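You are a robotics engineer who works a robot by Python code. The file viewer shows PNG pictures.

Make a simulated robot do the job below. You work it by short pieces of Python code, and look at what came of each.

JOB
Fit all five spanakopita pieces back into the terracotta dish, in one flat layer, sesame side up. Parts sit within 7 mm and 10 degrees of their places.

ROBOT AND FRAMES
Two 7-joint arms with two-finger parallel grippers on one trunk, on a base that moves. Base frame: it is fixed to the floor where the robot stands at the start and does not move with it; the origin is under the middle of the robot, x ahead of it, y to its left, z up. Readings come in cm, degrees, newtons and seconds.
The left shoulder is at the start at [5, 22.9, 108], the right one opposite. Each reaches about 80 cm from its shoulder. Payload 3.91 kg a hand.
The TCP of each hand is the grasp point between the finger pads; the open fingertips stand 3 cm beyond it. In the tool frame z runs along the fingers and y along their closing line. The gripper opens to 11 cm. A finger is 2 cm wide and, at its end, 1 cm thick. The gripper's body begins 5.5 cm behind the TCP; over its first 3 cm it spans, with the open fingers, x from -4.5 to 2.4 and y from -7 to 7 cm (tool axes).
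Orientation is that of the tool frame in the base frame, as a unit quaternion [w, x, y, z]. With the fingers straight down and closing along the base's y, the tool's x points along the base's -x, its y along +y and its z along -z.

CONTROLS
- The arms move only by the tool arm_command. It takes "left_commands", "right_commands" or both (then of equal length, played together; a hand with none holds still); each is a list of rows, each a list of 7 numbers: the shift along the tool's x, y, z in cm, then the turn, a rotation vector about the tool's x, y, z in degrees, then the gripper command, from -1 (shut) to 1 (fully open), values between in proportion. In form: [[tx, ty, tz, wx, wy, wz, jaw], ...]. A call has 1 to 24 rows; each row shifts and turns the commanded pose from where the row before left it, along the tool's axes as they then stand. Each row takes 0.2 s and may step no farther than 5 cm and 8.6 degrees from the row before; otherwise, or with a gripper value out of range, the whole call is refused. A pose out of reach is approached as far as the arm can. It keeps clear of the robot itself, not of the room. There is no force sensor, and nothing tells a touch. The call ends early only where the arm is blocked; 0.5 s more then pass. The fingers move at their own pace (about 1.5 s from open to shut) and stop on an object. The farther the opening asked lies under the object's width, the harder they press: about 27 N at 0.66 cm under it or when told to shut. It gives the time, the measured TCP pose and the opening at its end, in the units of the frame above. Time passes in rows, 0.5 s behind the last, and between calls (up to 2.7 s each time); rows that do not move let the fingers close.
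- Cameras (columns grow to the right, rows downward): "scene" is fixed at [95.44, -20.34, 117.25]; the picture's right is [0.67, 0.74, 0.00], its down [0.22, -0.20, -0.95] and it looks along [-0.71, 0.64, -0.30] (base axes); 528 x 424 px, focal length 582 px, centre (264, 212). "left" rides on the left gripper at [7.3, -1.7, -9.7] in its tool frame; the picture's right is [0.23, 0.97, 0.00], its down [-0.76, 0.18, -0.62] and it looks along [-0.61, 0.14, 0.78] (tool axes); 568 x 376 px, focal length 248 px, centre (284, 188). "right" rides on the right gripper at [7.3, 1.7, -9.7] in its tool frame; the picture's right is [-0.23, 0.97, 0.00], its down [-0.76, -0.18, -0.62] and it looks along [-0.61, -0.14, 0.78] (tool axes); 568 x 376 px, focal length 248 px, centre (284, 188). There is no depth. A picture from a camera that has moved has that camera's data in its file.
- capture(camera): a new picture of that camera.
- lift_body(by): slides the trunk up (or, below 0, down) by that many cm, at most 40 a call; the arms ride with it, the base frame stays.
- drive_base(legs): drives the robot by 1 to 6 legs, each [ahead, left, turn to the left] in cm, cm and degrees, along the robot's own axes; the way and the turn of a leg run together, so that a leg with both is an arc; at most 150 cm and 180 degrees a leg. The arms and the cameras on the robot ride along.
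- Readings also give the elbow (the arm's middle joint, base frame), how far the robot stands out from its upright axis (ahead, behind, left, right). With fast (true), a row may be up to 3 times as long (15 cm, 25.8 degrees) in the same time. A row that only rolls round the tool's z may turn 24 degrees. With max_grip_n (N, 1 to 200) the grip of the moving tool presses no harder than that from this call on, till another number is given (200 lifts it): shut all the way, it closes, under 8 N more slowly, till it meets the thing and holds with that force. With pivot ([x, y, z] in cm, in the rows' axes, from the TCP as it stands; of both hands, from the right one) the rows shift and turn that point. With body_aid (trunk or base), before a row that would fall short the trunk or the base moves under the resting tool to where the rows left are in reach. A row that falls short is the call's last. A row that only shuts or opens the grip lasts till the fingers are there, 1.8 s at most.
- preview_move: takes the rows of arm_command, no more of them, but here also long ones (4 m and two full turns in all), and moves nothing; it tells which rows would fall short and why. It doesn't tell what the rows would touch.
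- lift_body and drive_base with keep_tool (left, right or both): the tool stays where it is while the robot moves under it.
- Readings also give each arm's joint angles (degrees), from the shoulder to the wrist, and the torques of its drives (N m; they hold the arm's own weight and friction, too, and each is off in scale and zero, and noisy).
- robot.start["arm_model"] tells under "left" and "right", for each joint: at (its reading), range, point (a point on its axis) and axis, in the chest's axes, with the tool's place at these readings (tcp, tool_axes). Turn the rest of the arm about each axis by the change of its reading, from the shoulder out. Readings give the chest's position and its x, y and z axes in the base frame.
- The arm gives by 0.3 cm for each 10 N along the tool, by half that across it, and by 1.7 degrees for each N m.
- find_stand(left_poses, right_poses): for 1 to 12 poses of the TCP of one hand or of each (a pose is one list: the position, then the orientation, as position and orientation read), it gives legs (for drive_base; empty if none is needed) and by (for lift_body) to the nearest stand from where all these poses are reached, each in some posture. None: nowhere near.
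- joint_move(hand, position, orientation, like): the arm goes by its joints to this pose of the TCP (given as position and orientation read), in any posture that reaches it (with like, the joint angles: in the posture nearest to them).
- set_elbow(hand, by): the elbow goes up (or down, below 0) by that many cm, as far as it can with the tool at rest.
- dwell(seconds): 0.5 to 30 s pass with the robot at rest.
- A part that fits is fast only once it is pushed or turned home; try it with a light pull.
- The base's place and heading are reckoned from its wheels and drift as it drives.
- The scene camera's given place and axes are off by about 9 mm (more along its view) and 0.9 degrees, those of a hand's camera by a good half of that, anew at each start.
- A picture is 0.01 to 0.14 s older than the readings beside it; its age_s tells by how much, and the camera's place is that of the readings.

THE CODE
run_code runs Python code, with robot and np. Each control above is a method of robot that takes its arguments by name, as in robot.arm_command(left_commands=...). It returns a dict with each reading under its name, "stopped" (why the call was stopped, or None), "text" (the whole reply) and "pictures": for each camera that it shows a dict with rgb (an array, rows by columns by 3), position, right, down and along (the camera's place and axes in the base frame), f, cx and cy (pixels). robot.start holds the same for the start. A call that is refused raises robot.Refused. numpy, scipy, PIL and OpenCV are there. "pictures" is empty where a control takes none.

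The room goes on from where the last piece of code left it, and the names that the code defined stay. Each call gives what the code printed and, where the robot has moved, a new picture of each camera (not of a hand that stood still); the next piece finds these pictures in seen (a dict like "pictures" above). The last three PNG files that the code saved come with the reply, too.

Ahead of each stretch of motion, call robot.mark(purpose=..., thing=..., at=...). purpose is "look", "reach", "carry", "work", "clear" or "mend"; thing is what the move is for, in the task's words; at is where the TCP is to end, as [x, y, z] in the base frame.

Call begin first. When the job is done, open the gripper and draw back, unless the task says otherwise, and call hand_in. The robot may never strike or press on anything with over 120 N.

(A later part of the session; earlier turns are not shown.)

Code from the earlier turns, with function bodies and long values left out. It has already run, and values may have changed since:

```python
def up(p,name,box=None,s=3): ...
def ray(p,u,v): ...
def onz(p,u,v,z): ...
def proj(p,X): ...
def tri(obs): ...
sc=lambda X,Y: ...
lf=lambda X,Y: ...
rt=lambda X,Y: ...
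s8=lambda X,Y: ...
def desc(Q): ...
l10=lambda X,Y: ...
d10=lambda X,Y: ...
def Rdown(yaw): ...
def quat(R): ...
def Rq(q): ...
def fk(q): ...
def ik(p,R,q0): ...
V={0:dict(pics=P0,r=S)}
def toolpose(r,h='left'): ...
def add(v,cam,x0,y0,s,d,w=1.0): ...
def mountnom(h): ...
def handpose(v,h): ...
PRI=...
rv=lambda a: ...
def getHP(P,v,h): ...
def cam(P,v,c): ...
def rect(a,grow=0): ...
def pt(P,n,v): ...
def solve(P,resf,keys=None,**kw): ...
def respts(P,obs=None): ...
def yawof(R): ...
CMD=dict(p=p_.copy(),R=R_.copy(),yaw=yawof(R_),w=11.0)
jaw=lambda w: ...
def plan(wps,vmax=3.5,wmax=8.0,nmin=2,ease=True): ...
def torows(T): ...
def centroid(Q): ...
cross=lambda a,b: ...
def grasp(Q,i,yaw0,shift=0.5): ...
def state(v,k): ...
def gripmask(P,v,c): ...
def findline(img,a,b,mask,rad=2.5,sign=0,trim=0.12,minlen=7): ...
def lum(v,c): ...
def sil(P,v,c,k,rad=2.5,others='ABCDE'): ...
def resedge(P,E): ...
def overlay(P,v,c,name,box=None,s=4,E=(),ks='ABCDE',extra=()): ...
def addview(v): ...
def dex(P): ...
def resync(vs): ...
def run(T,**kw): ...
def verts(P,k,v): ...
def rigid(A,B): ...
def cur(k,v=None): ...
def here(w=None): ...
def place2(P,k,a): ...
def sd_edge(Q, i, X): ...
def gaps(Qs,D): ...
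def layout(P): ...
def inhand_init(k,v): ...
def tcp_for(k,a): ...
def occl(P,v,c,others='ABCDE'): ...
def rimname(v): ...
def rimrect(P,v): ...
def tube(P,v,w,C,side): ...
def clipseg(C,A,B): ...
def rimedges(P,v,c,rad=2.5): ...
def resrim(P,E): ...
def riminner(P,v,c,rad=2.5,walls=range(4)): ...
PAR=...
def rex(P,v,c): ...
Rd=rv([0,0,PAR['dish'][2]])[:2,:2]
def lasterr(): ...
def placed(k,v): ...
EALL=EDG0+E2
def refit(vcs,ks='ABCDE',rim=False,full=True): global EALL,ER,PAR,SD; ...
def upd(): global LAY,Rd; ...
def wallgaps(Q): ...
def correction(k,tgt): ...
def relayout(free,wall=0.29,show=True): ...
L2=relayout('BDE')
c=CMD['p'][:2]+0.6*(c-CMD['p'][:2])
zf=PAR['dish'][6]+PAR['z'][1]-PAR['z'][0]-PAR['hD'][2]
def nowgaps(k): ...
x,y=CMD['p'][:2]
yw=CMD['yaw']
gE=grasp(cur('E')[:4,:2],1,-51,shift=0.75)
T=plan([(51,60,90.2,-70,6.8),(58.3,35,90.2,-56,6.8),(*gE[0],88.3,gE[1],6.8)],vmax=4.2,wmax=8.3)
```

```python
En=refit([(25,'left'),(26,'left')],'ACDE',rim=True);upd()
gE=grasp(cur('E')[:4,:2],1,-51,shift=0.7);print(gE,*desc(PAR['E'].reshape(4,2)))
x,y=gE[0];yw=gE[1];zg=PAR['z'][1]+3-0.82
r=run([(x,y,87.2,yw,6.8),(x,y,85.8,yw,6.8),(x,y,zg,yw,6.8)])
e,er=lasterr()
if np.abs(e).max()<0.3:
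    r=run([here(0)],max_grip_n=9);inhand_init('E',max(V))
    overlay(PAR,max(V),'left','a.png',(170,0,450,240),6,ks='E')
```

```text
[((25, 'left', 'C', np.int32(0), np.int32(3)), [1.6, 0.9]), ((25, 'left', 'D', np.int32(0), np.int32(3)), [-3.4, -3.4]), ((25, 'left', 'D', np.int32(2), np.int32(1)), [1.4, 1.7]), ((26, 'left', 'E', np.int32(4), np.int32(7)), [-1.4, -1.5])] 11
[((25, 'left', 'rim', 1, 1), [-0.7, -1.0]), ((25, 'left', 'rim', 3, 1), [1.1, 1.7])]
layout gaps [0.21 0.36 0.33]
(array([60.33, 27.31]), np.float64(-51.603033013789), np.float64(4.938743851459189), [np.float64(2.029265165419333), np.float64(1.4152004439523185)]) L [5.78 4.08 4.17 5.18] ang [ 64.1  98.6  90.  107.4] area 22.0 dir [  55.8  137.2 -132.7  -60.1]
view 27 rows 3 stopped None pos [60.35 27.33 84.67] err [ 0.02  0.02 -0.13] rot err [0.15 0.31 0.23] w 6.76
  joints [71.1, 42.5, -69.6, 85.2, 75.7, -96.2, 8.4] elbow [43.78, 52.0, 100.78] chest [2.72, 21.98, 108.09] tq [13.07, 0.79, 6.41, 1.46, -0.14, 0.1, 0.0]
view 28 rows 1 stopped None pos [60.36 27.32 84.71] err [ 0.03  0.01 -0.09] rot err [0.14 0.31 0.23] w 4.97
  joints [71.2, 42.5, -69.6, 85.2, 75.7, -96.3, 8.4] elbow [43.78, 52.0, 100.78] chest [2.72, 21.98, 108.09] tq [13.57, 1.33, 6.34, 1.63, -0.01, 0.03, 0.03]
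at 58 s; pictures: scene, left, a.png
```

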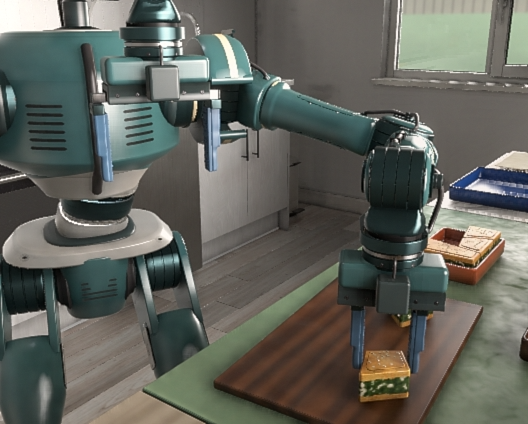

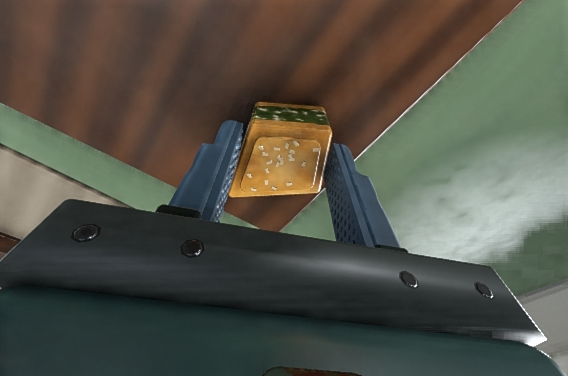

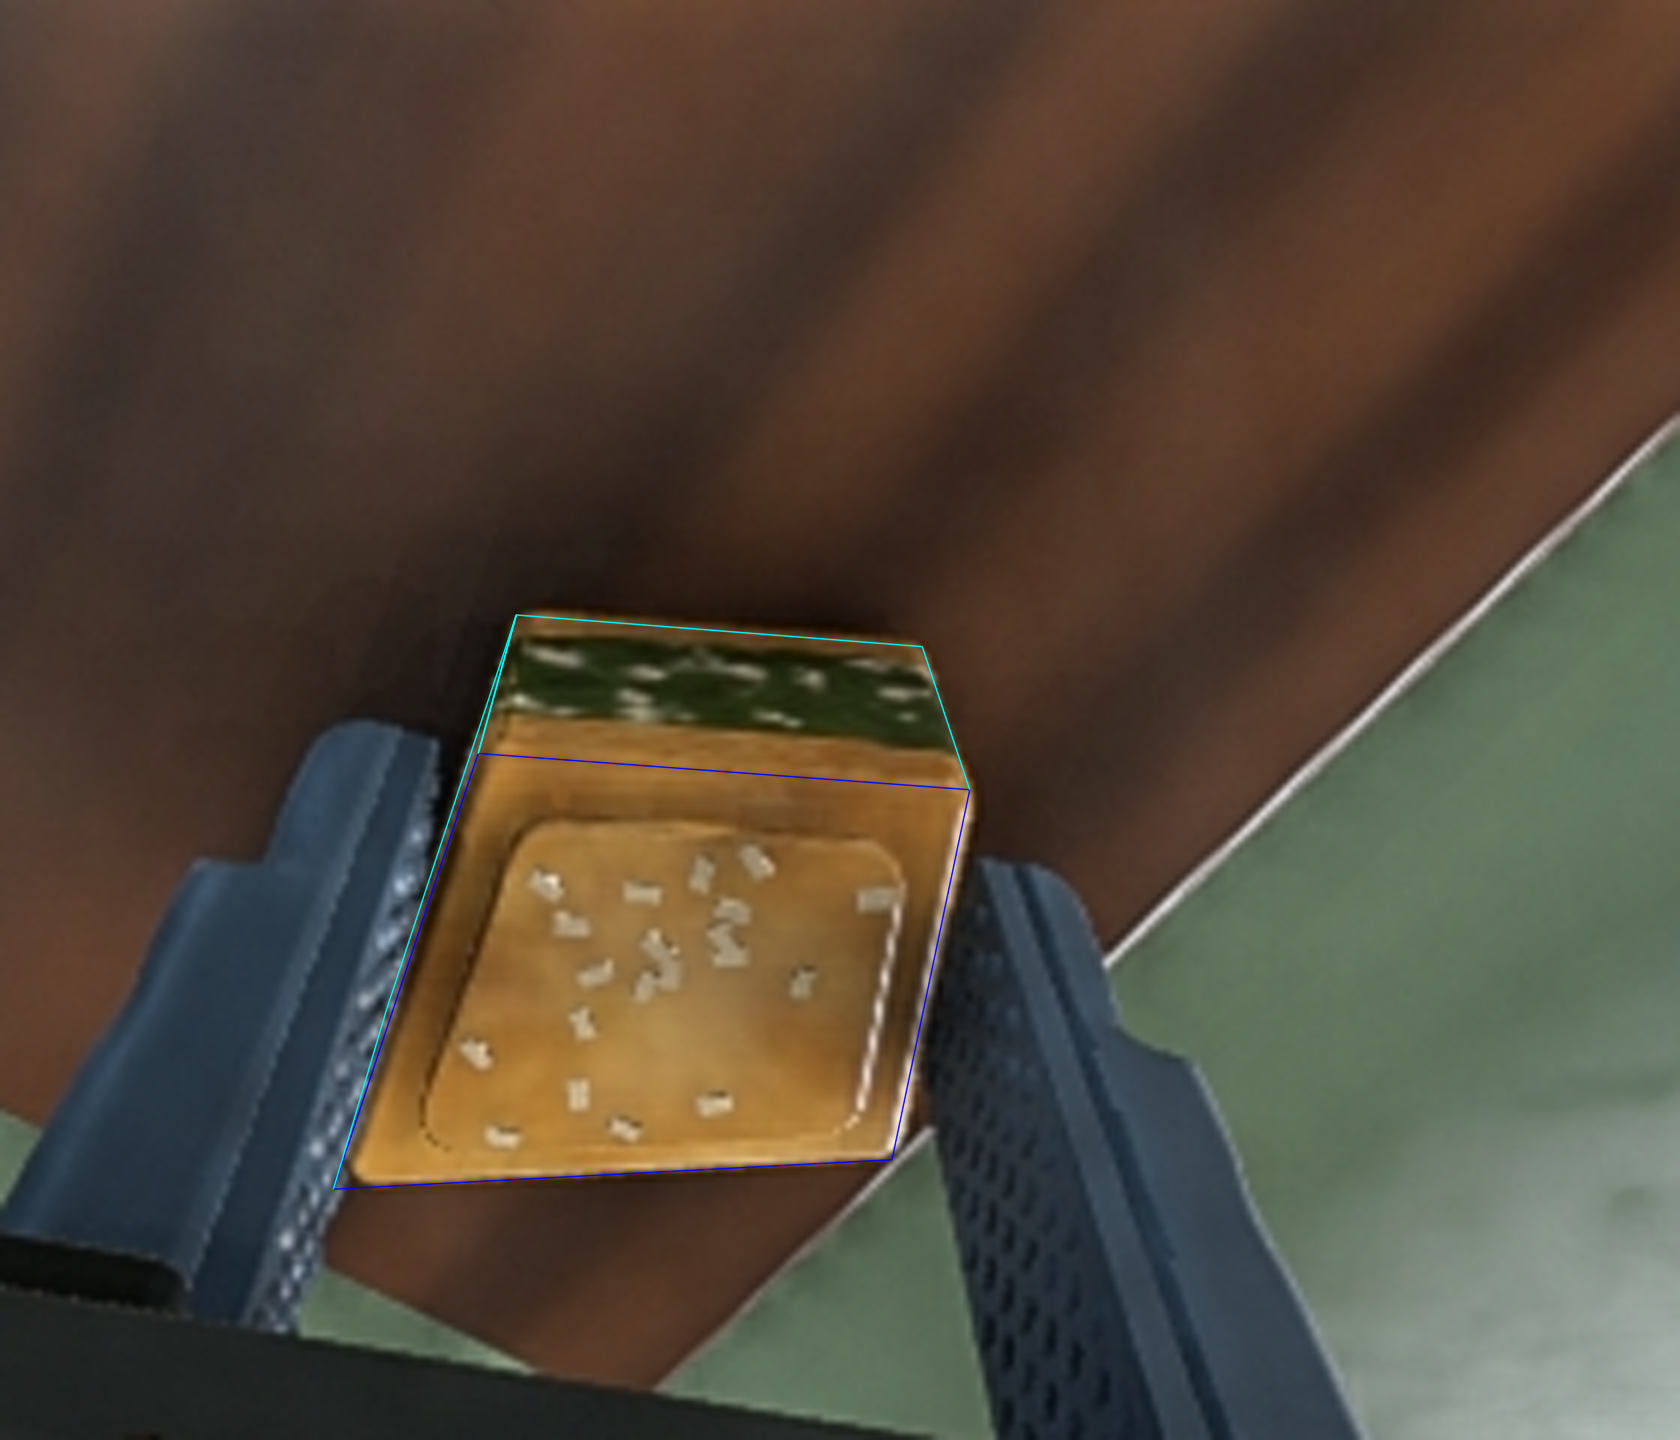

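```python
En=refit([(27,'left'),(28,'left')],'E');upd()
L2=relayout('BE');print(L2,PAR['hE'])
c,yw=tcp_for('E',L2['E']);print(c,yw)
robot.mark(purpose="carry",thing="spanakopita piece (small corner piece)",at=[float(c[0]),float(c[1]),84.2])
x,y=CMD['p'][:2];y0=CMD['yaw']
T=plan([(x,y,88.5,y0,0),(58.2,33,90.9,y0+7,0),(43.8,68.5,91,yw-7,0),(*c,89.7,yw,0),(*c,88.4,yw,0)],vmax=3.5)
r=run(T)
overlay(PAR,29,'left','a.png',(100,0,420,240),5,ks='ADE',extra=dex(PAR))
up(V[29]['pics']['scene'],'b.png',(395,200,528,295),11)
```

```text
[] 7
layout gaps [0.2  0.36 0.33]
{'CB': [0.22, 0.29], 'CD': [0.23, 0.22], 'BD': [0.32, 0.34], 'BE': [0.27, 0.25], 'DA': [0.42, 0.37], 'AE': [0.28, 0.33], 'Cw0': [0.3, 0.35], 'Cw1': [0.29, 0.3], 'Cw3': [0.36, 0.38], 'Dw1': [0.25, 0.26], 'Aw1': [0.29, 0.28], 'Aw2': [0.22, 0.19], 'Ew2': [0.27, 0.27], 'Ew3': [0.28, 0.28], 'Bw3': [0.25, 0.26]}
{'B': array([43.2 , 69.58, 33.97]), 'E': array([41.84, 75.22, 54.13])} [ 0.84 -0.01 -2.09  0.    0.   51.43]
[41.   75.19] 2.692439147548093
view 29 rows 18 stopped None pos [40.94 75.21 88.37] err [-0.06  0.02 -0.03] rot err [0.13 0.24 0.13] w 4.97
  joints [66.7, 122.7, -82.6, 100.6, 99.9, -75.9, 0.8] elbow [11.89, 71.71, 114.13] chest [2.68, 22.12, 108.24] tq [-1.52, 5.06, 6.86, -0.59, -0.16, -0.09, 0.07]
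at 62 s; pictures: scene, left, a.png, b.png
```

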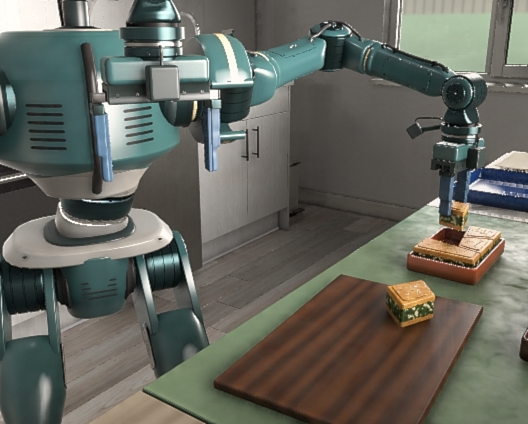

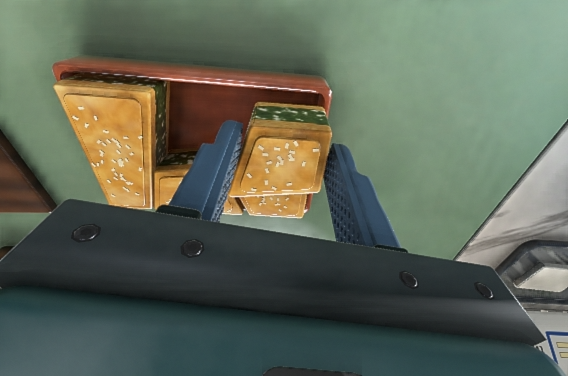

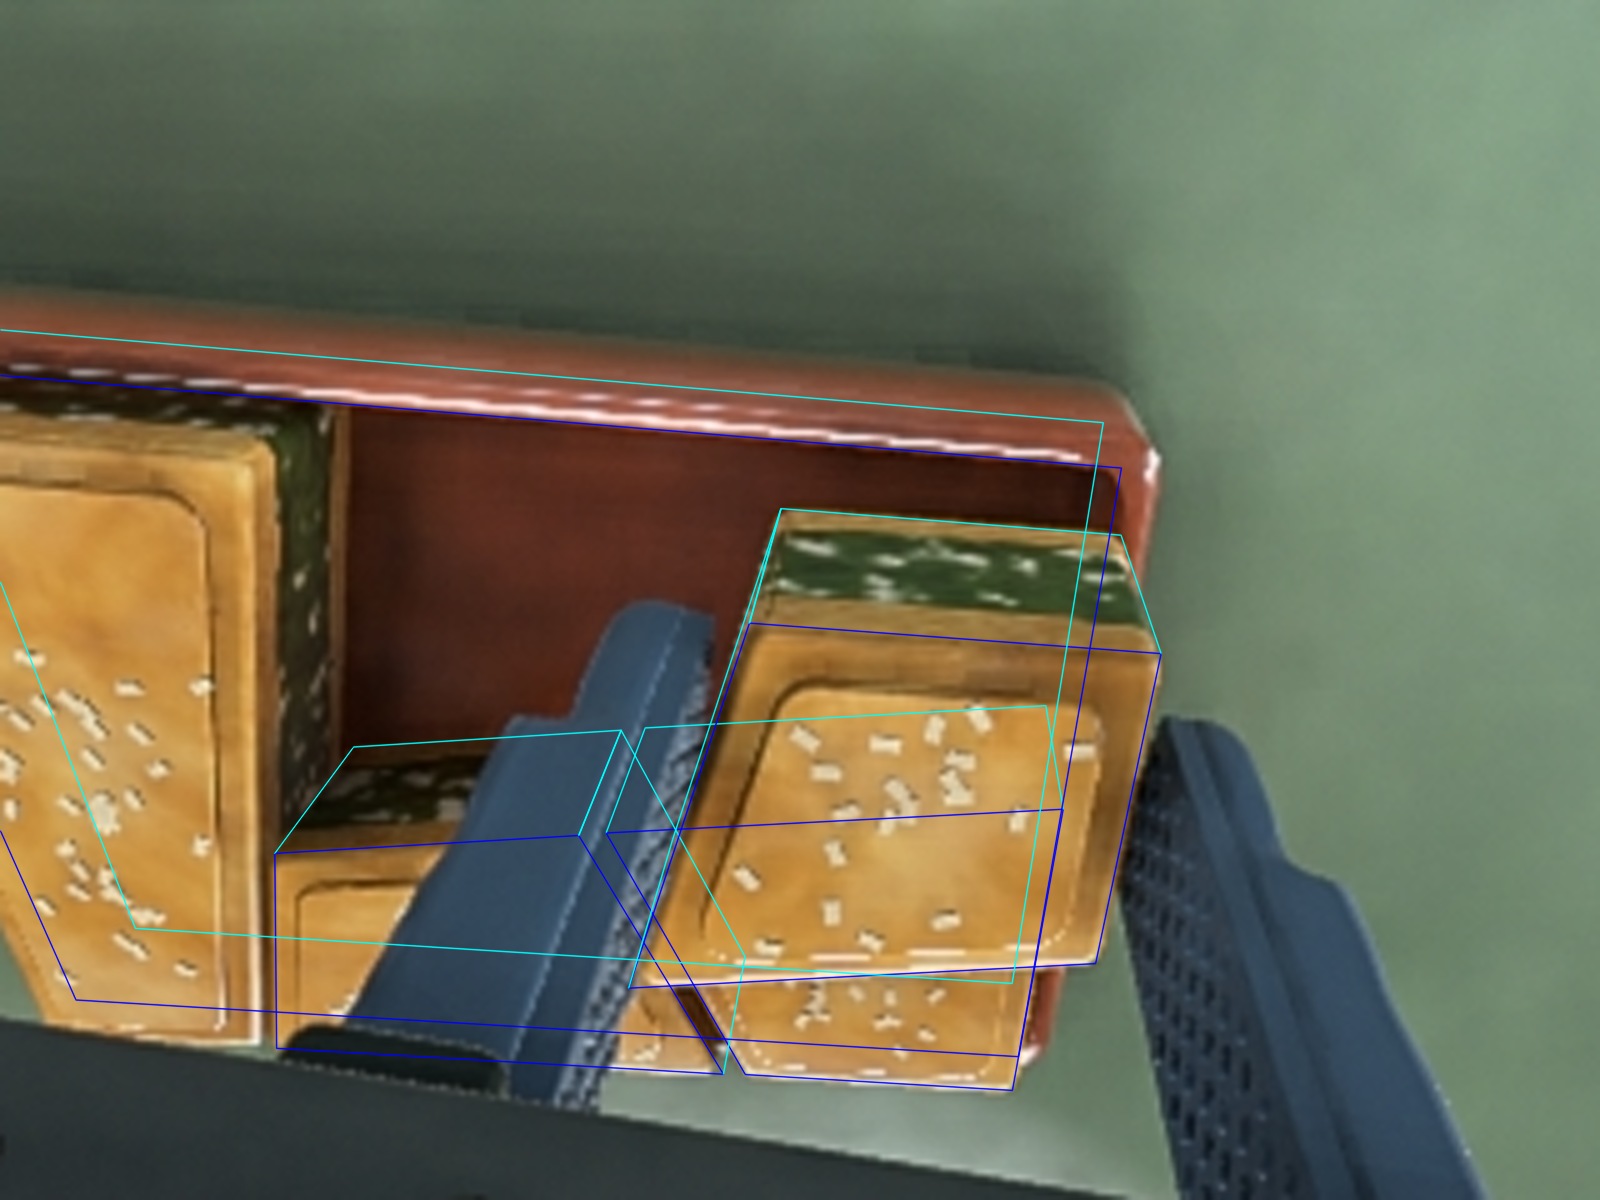

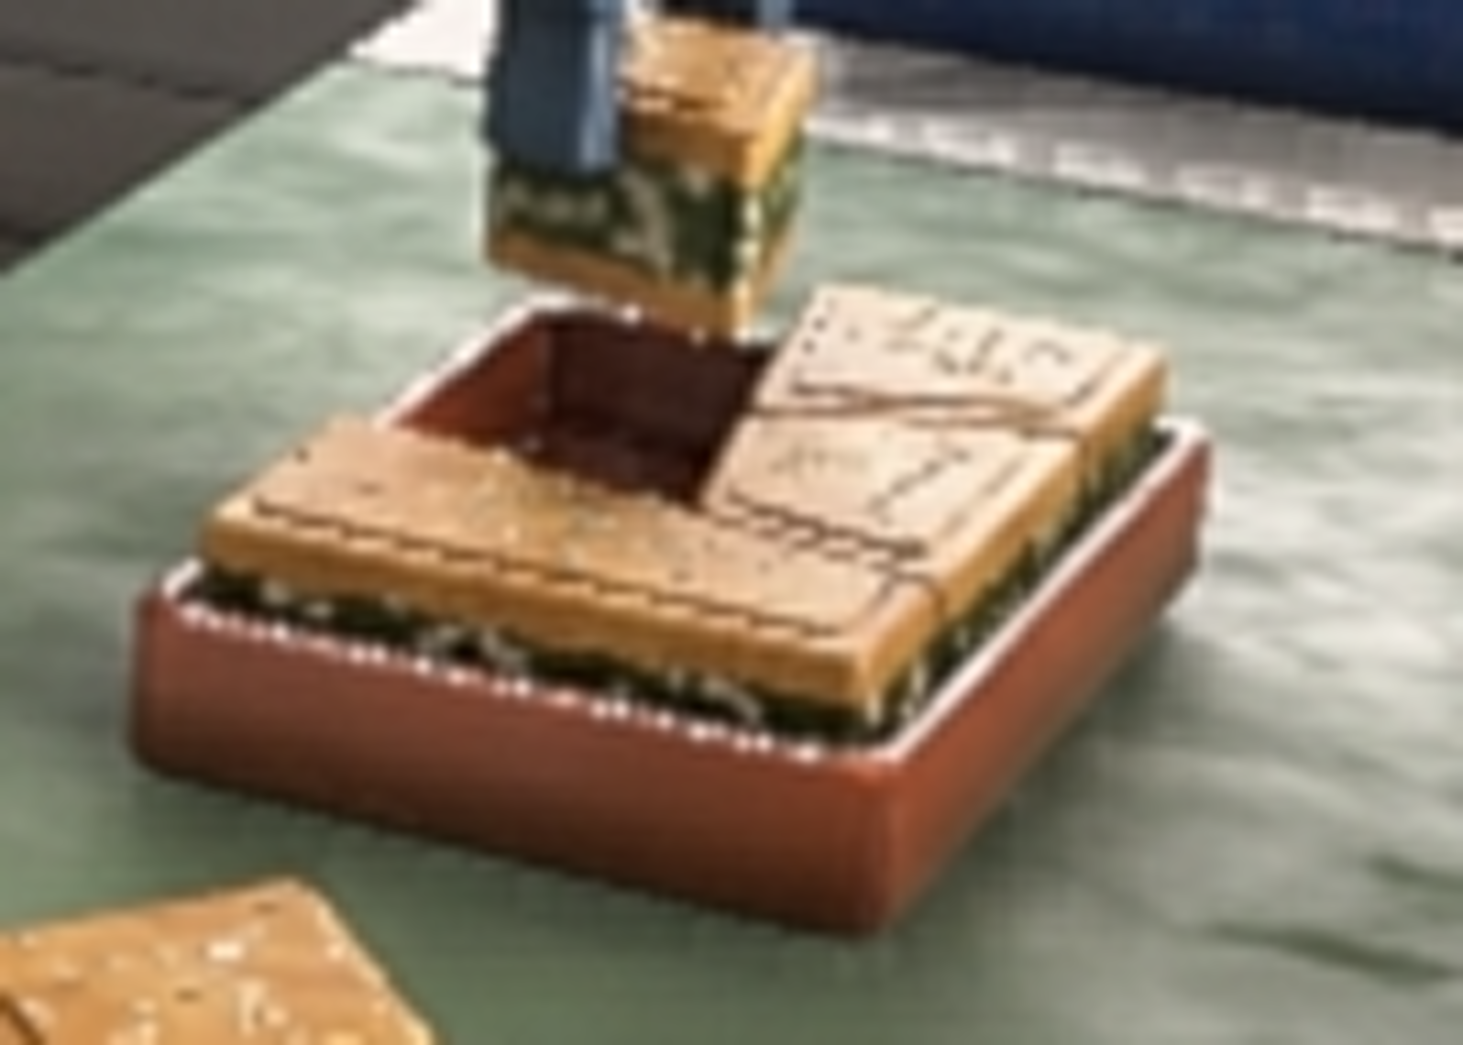

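```python
En=refit([(29,'left')],'ACE',rim=True);upd()
print(PAR['n29left'],PAR['hE'])
L2=relayout('BE')
c,yw=correction('E',L2['E']);nowgaps('E')
zf=PAR['dish'][6]+PAR['z'][1]-PAR['z'][0]-PAR['hE'][2];print(c,yw,zf,CMD['p'])
```

```text
[((29, 'left', 'C', np.int32(7), np.int32(6)), [0.8, 1.6])] 7
[((29, 'left', 'rim', 2, 1), [0.9, 0.6]), ((29, 'left', 'rim', 3, -1), [0.2, -0.2])]
layout gaps [0.2  0.39 0.35]
[-0.02 -0.02 -0.   -0.01  0.01 -0.04] [ 0.83  0.03 -2.08  0.09  0.03 51.16]
{'CB': [0.26, 0.3], 'CD': [0.02, -0.01], 'BD': [0.33, 0.34], 'BE': [0.29, 0.28], 'DA': [0.65, 0.61], 'AE': [0.3, 0.35], 'Cw0': [0.29, 0.34], 'Cw1': [0.29, 0.3], 'Cw3': [0.38, 0.4], 'Dw1': [0.26, 0.24], 'Aw1': [0.29, 0.28], 'Aw2': [0.26, 0.24], 'Ew2': [0.27, 0.27], 'Ew3': [0.28, 0.29], 'Bw3': [0.26, 0.26]}
now [41.72 75.28 53.94] tgt [41.84 75.31 53.86] shift [0.12 0.03] dyaw -0.0802301826277585 wall gaps now [11.38  5.83  0.28  0.16] then [11.39  5.71  0.27  0.28]
{'BE': [0.24, 0.24], 'AE': [0.41, 0.47], 'Ew2': [0.28, 0.29], 'Ew3': [0.16, 0.17]} bottom z [82.92 82.95 82.96 82.94]
[41.11 75.22] 2.6122089649203346 84.16589223281115 [41.   75.19 88.4 ]
at 62 s; pictures: none, as the robot has not moved
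```

```python
EALL=[e for e in EALL if not(e[0]==25 and e[2]=='D')]
PAR['dD']=PRI['dD'][0].copy();PRI['dD']=(PAR['dD'].copy(),[.05,.05,.5])
L2=relayout('BE')
c=CMD['p'][:2]+0.75*(c-CMD['p'][:2])
r=run([(*c,88.0,yw,0),(*c,87.4,yw,0),(*c,86.7,yw,0),(*c,86.0,yw,0),(*c,85.2,yw,0),(*c,84.55,yw,0),(*c,84.17,yw,0)])
nowgaps('E')
overlay(PAR,30,'left','a.png',(30,0,400,240),4,ks='ACDE',extra=dex(PAR)[:1])
up(V[30]['pics']['scene'],'b.png',(395,200,528,295),11)
```

```text
{'CB': [0.26, 0.3], 'CD': [0.29, 0.27], 'BD': [0.31, 0.33], 'BE': [0.29, 0.28], 'DA': [0.35, 0.31], 'AE': [0.3, 0.35], 'Cw0': [0.29, 0.34], 'Cw1': [0.29, 0.3], 'Cw3': [0.38, 0.4], 'Dw1': [0.32, 0.31], 'Aw1': [0.29, 0.28], 'Aw2': [0.26, 0.24], 'Ew2': [0.28, 0.27], 'Ew3': [0.28, 0.29], 'Bw3': [0.25, 0.24]}
view 30 rows 7 stopped None pos [41.07 75.12 84.13] err [-0.02 -0.09 -0.04] rot err [0.16 0.26 0.14] w 4.97
  joints [67.9, 120.3, -89.7, 99.7, 97.9, -69.9, 1.3] elbow [12.87, 72.11, 113.33] chest [2.68, 22.08, 108.04] tq [-1.22, 5.42, 6.13, -0.57, -0.11, 0.08, 0.08]
{'BE': [0.2, 0.19], 'AE': [0.29, 0.35], 'Ew2': [0.37, 0.37], 'Ew3': [0.3, 0.3]} bottom z [78.67 78.71 78.72 78.7 ]
at 64 s; pictures: scene, left, a.png, b.png
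```

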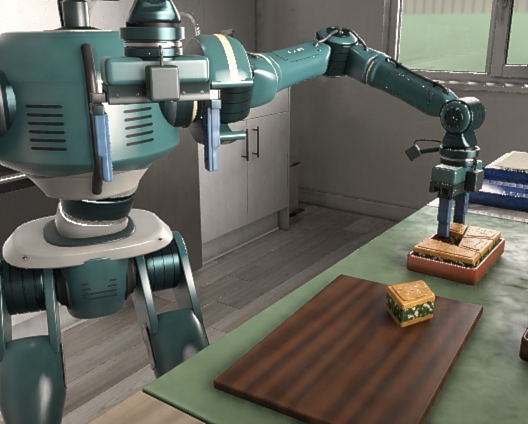

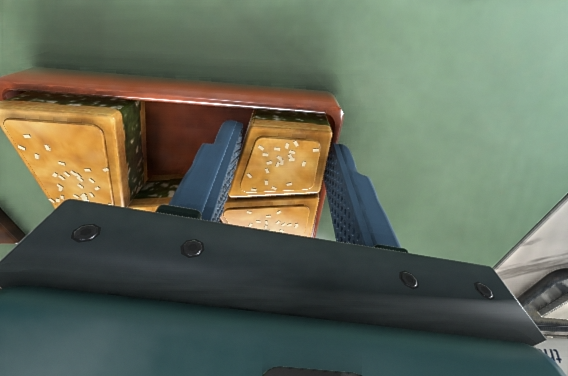

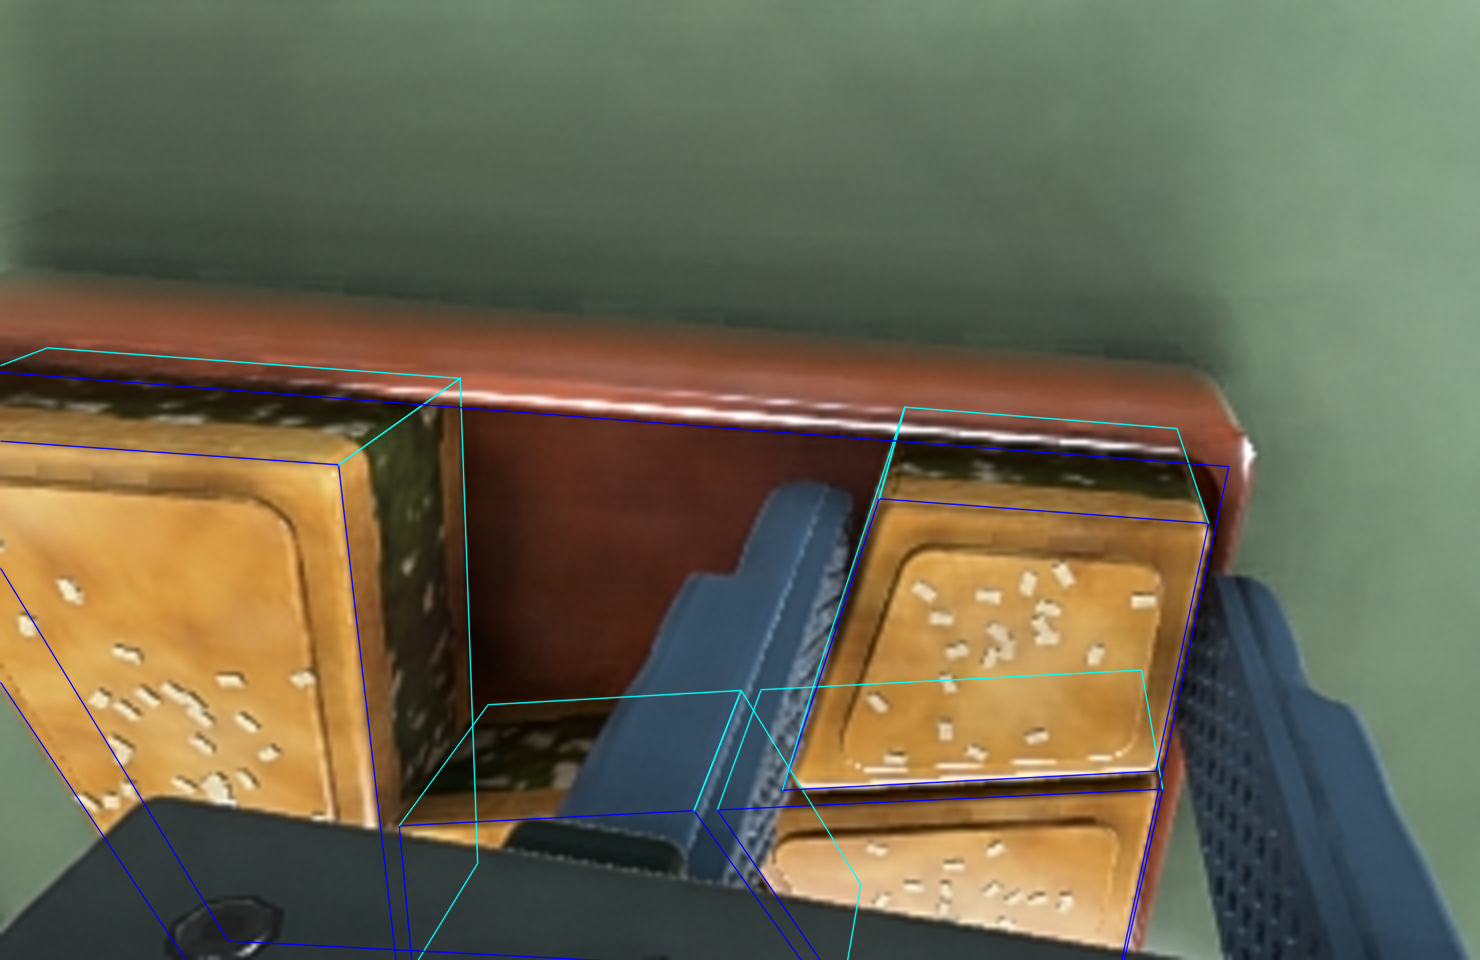

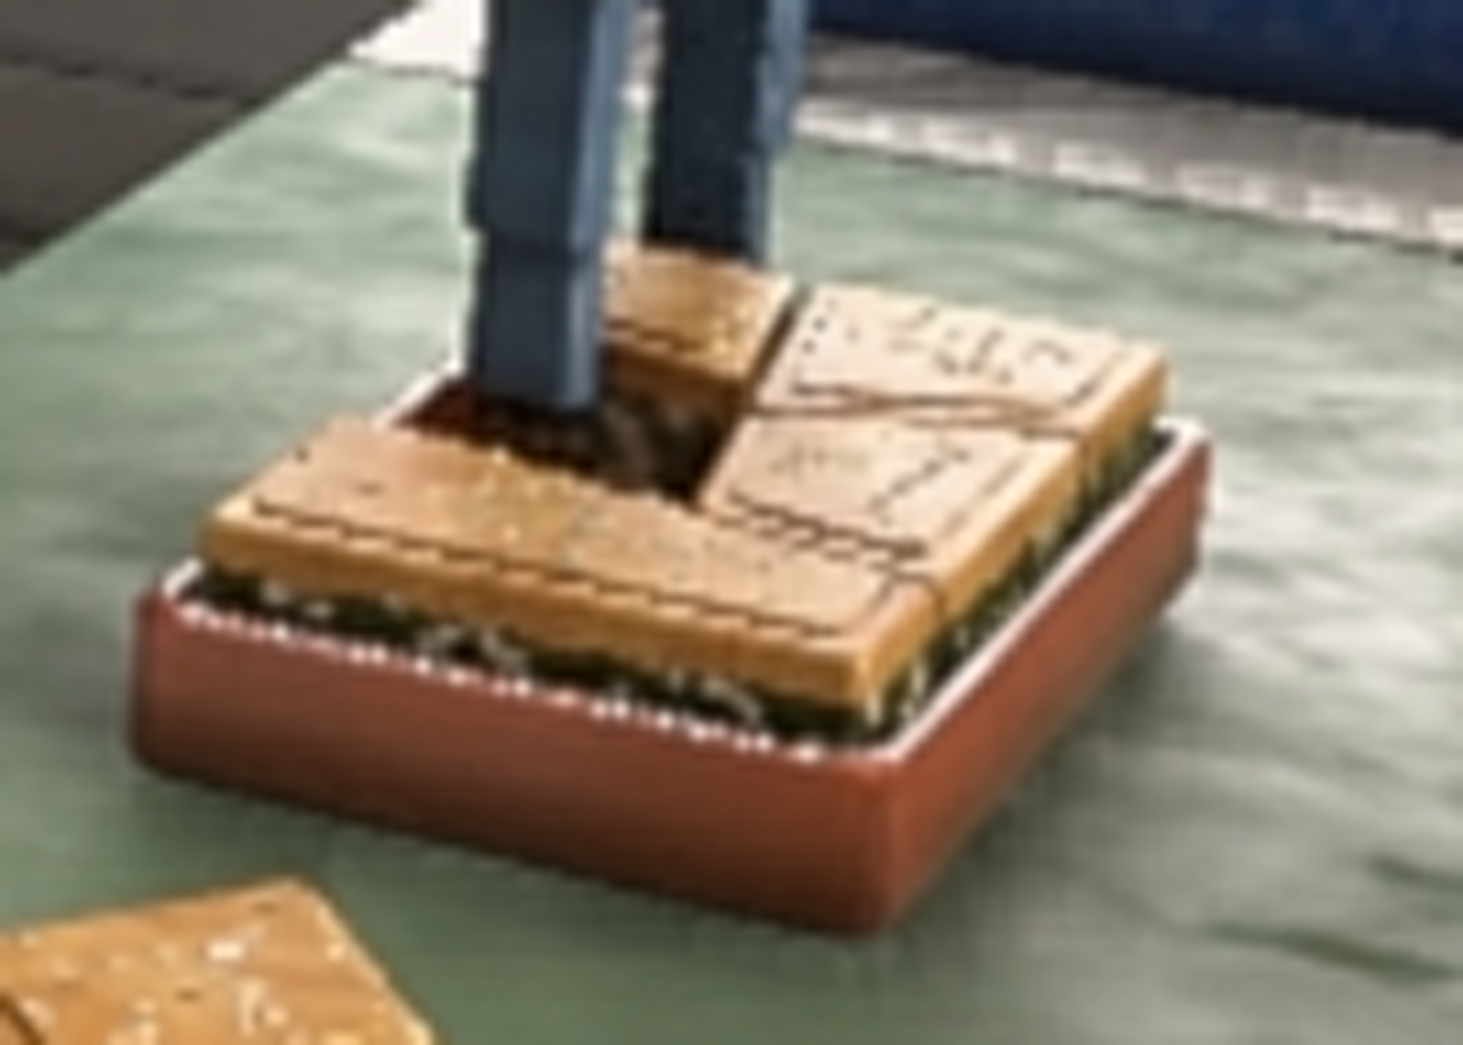

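```python
x,y=CMD['p'][:2]+Rd@[0,0.16];yw=CMD['yaw']
r=run([(x,y,84.22,yw,0)]);nowgaps('E')
robot.mark(purpose="clear",thing="spanakopita piece (small corner piece)",at=[float(x),float(y),87.5])
r=run([(x,y,84.22,yw,6.2),(x,y,85.4,yw,6.2),(x,y,87.5,yw,6.2)])
placed('E',32);PRI['dE']=(PAR['dE'].copy(),[.1,.1,1.])
gB=grasp(cur('B')[:4,:2],0,-35,shift=0.6);print(gB)
robot.mark(purpose="reach",thing="spanakopita piece (last side piece)",at=[float(gB[0][0]),float(gB[0][1]),85.1])
T=plan([(43.6,68,90,-6,7.7),(50.5,51,90,-28,7.7),(*gB[0],88.3,gB[1],7.7)],vmax=4.0,wmax=8.3);T[:,4]=7.7
r=run(T)
overlay(PAR,32,'left','a.png',(30,30,400,240),4,ks='ACDE',extra=dex(PAR)[:1])
overlay(PAR,33,'left','b.png',(170,0,450,240),5,ks='B')
```

```text
view 31 rows 1 stopped None pos [41.02 75.3  84.21] err [-0.03 -0.07 -0.01] rot err [0.16 0.2  0.22] w 4.97
  joints [67.8, 120.3, -89.8, 99.4, 98.1, -69.9, 1.0] elbow [12.87, 72.11, 113.33] chest [2.68, 22.08, 108.05] tq [-1.11, 5.61, 6.19, -0.96, 0.01, -0.04, -0.01]
{'BE': [0.37, 0.37], 'AE': [0.27, 0.33], 'Ew2': [0.19, 0.2], 'Ew3': [0.29, 0.3]} bottom z [78.76 78.79 78.8  78.78]
view 32 rows 3 stopped None pos [41.06 75.37 87.54] err [ 0.01 -0.    0.04] rot err [0.1  0.24 0.15] w 6.18
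  joints [67.4, 122.1, -84.1, 100.1, 99.4, -75.1, 0.6] elbow [11.99, 72.46, 114.21] chest [2.68, 22.08, 108.05] tq [-1.63, 4.75, 6.68, -1.09, 0.05, -0.08, 0.02]
(array([52.94, 44.1 ]), np.float64(-36.447482249979814), np.float64(5.718232144652948), [np.float64(2.6102050887762838), np.float64(1.0633446366391697)])
view 33 rows 10 stopped None pos [53.01 44.07 88.35] err [ 0.08 -0.03  0.05] rot err [0.28 0.15 0.47] w 7.65
  joints [64.1, 76.8, -62.2, 111.3, 85.5, -94.7, 17.3] elbow [33.65, 66.9, 105.15] chest [2.67, 22.09, 108.05] tq [7.38, 4.31, 6.47, 0.97, 0.04, 0.13, 0.02]
at 68 s; pictures: scene, left, a.png, b.png
```

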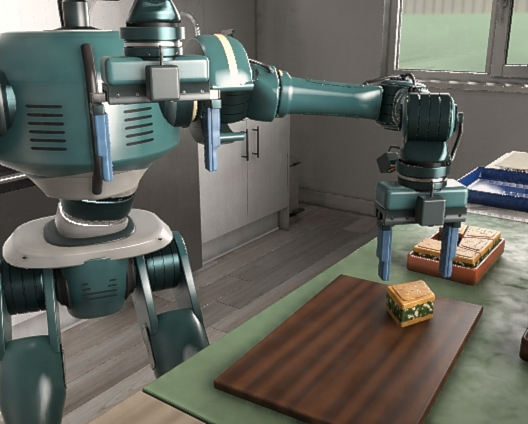

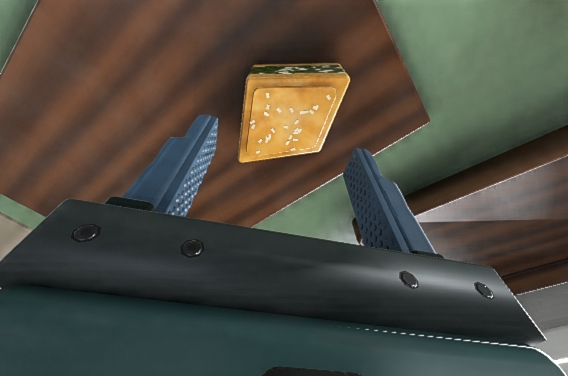

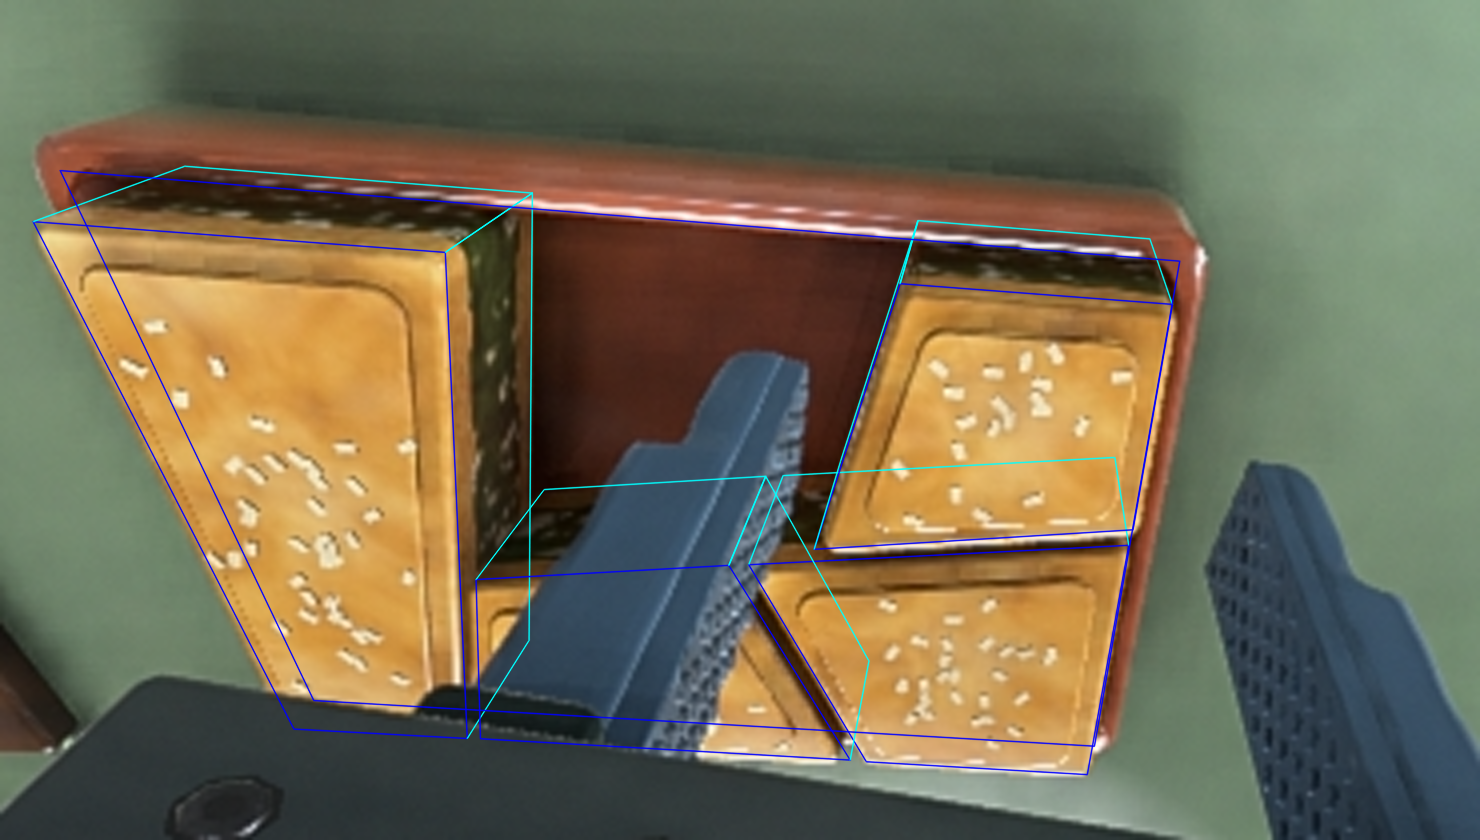

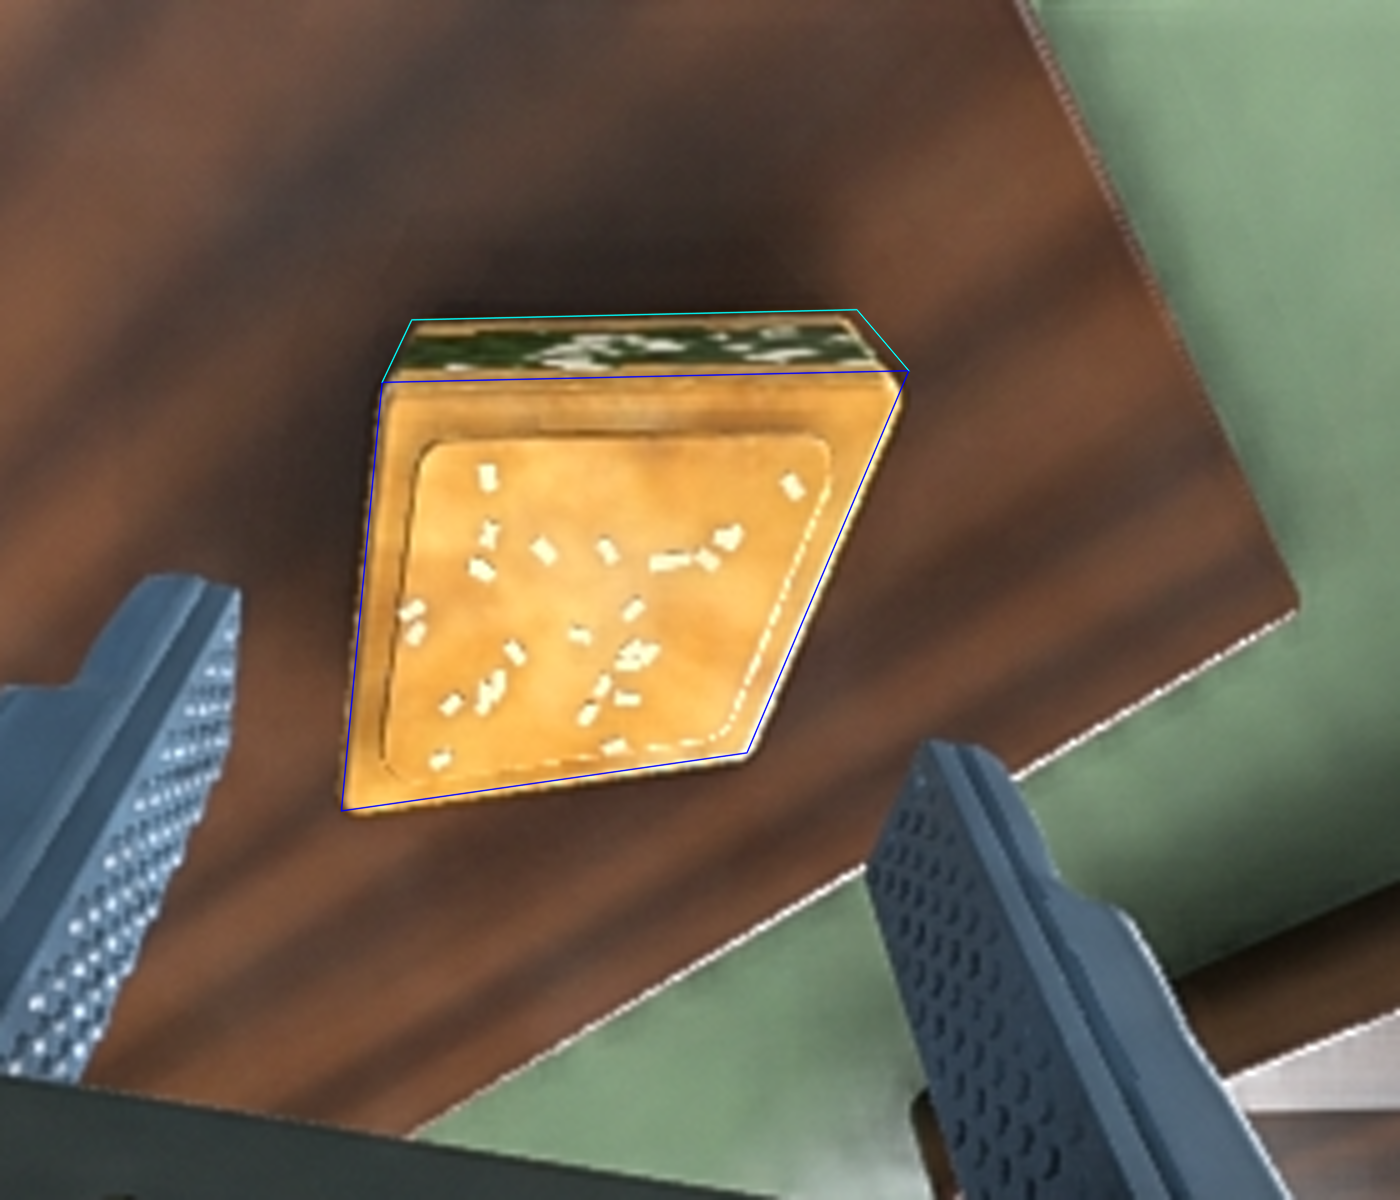

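```python
En=refit([(33,'left')],'B');upd()
gB=grasp(cur('B')[:4,:2],0,-35,shift=0.65);print(gB,*desc(PAR['B'].reshape(4,2)),PAR['z'])
x,y=gB[0];yw=gB[1]-0.2;zg=PAR['z'][1]+3-0.52
r=run([(x,y,87.3,yw,7.7),(x,y,86.0,yw,7.7),(x,y,zg,yw,7.7)])
e,er=lasterr()
if np.abs(e).max()<0.2:
    r=run([here(0)],max_grip_n=9);inhand_init('B',max(V));print(PAR['hB'])
    overlay(PAR,max(V),'left','a.png',(170,0,450,240),6,ks='B')
    up(V[max(V)]['pics']['scene'],'b.png',(365,245,465,335),12)
```

```text
[] 4
layout gaps [0.2  0.38 0.34]
(array([52.98, 44.07]), np.float64(-36.54080968044461), np.float64(5.734055167550487), [np.float64(2.6587032113014217), np.float64(1.0068136098698675)]) L [5.98 5.94 5.23 6.15] ang [102.3  69.5 115.3  72.8] area 32.0 dir [ -34.7   75.8  140.4 -112.4] [79.27 82.62]
view 34 rows 3 stopped None pos [53.04 43.96 85.11] err [ 0.05 -0.11  0.01] rot err [0.31 0.11 0.25] w 7.65
  joints [60.6, 76.4, -64.0, 110.7, 82.7, -90.1, 16.6] elbow [33.31, 66.68, 104.0] chest [2.68, 22.08, 108.05] tq [7.43, 4.94, 6.31, 0.98, -0.13, 0.1, 0.04]
view 35 rows 1 stopped None pos [53.03 43.96 85.08] err [ 0.05 -0.11 -0.02] rot err [0.31 0.11 0.25] w 5.79
  joints [60.5, 76.4, -64.0, 110.7, 82.7, -90.1, 16.6] elbow [33.31, 66.68, 104.0] chest [2.68, 22.08, 108.05] tq [7.82, 4.48, 6.43, 0.85, 0.0, 0.01, 0.05]
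[-0.59  0.15 -2.47  0.    0.   37.37]
at 71 s; pictures: scene, left, a.png, b.png
```

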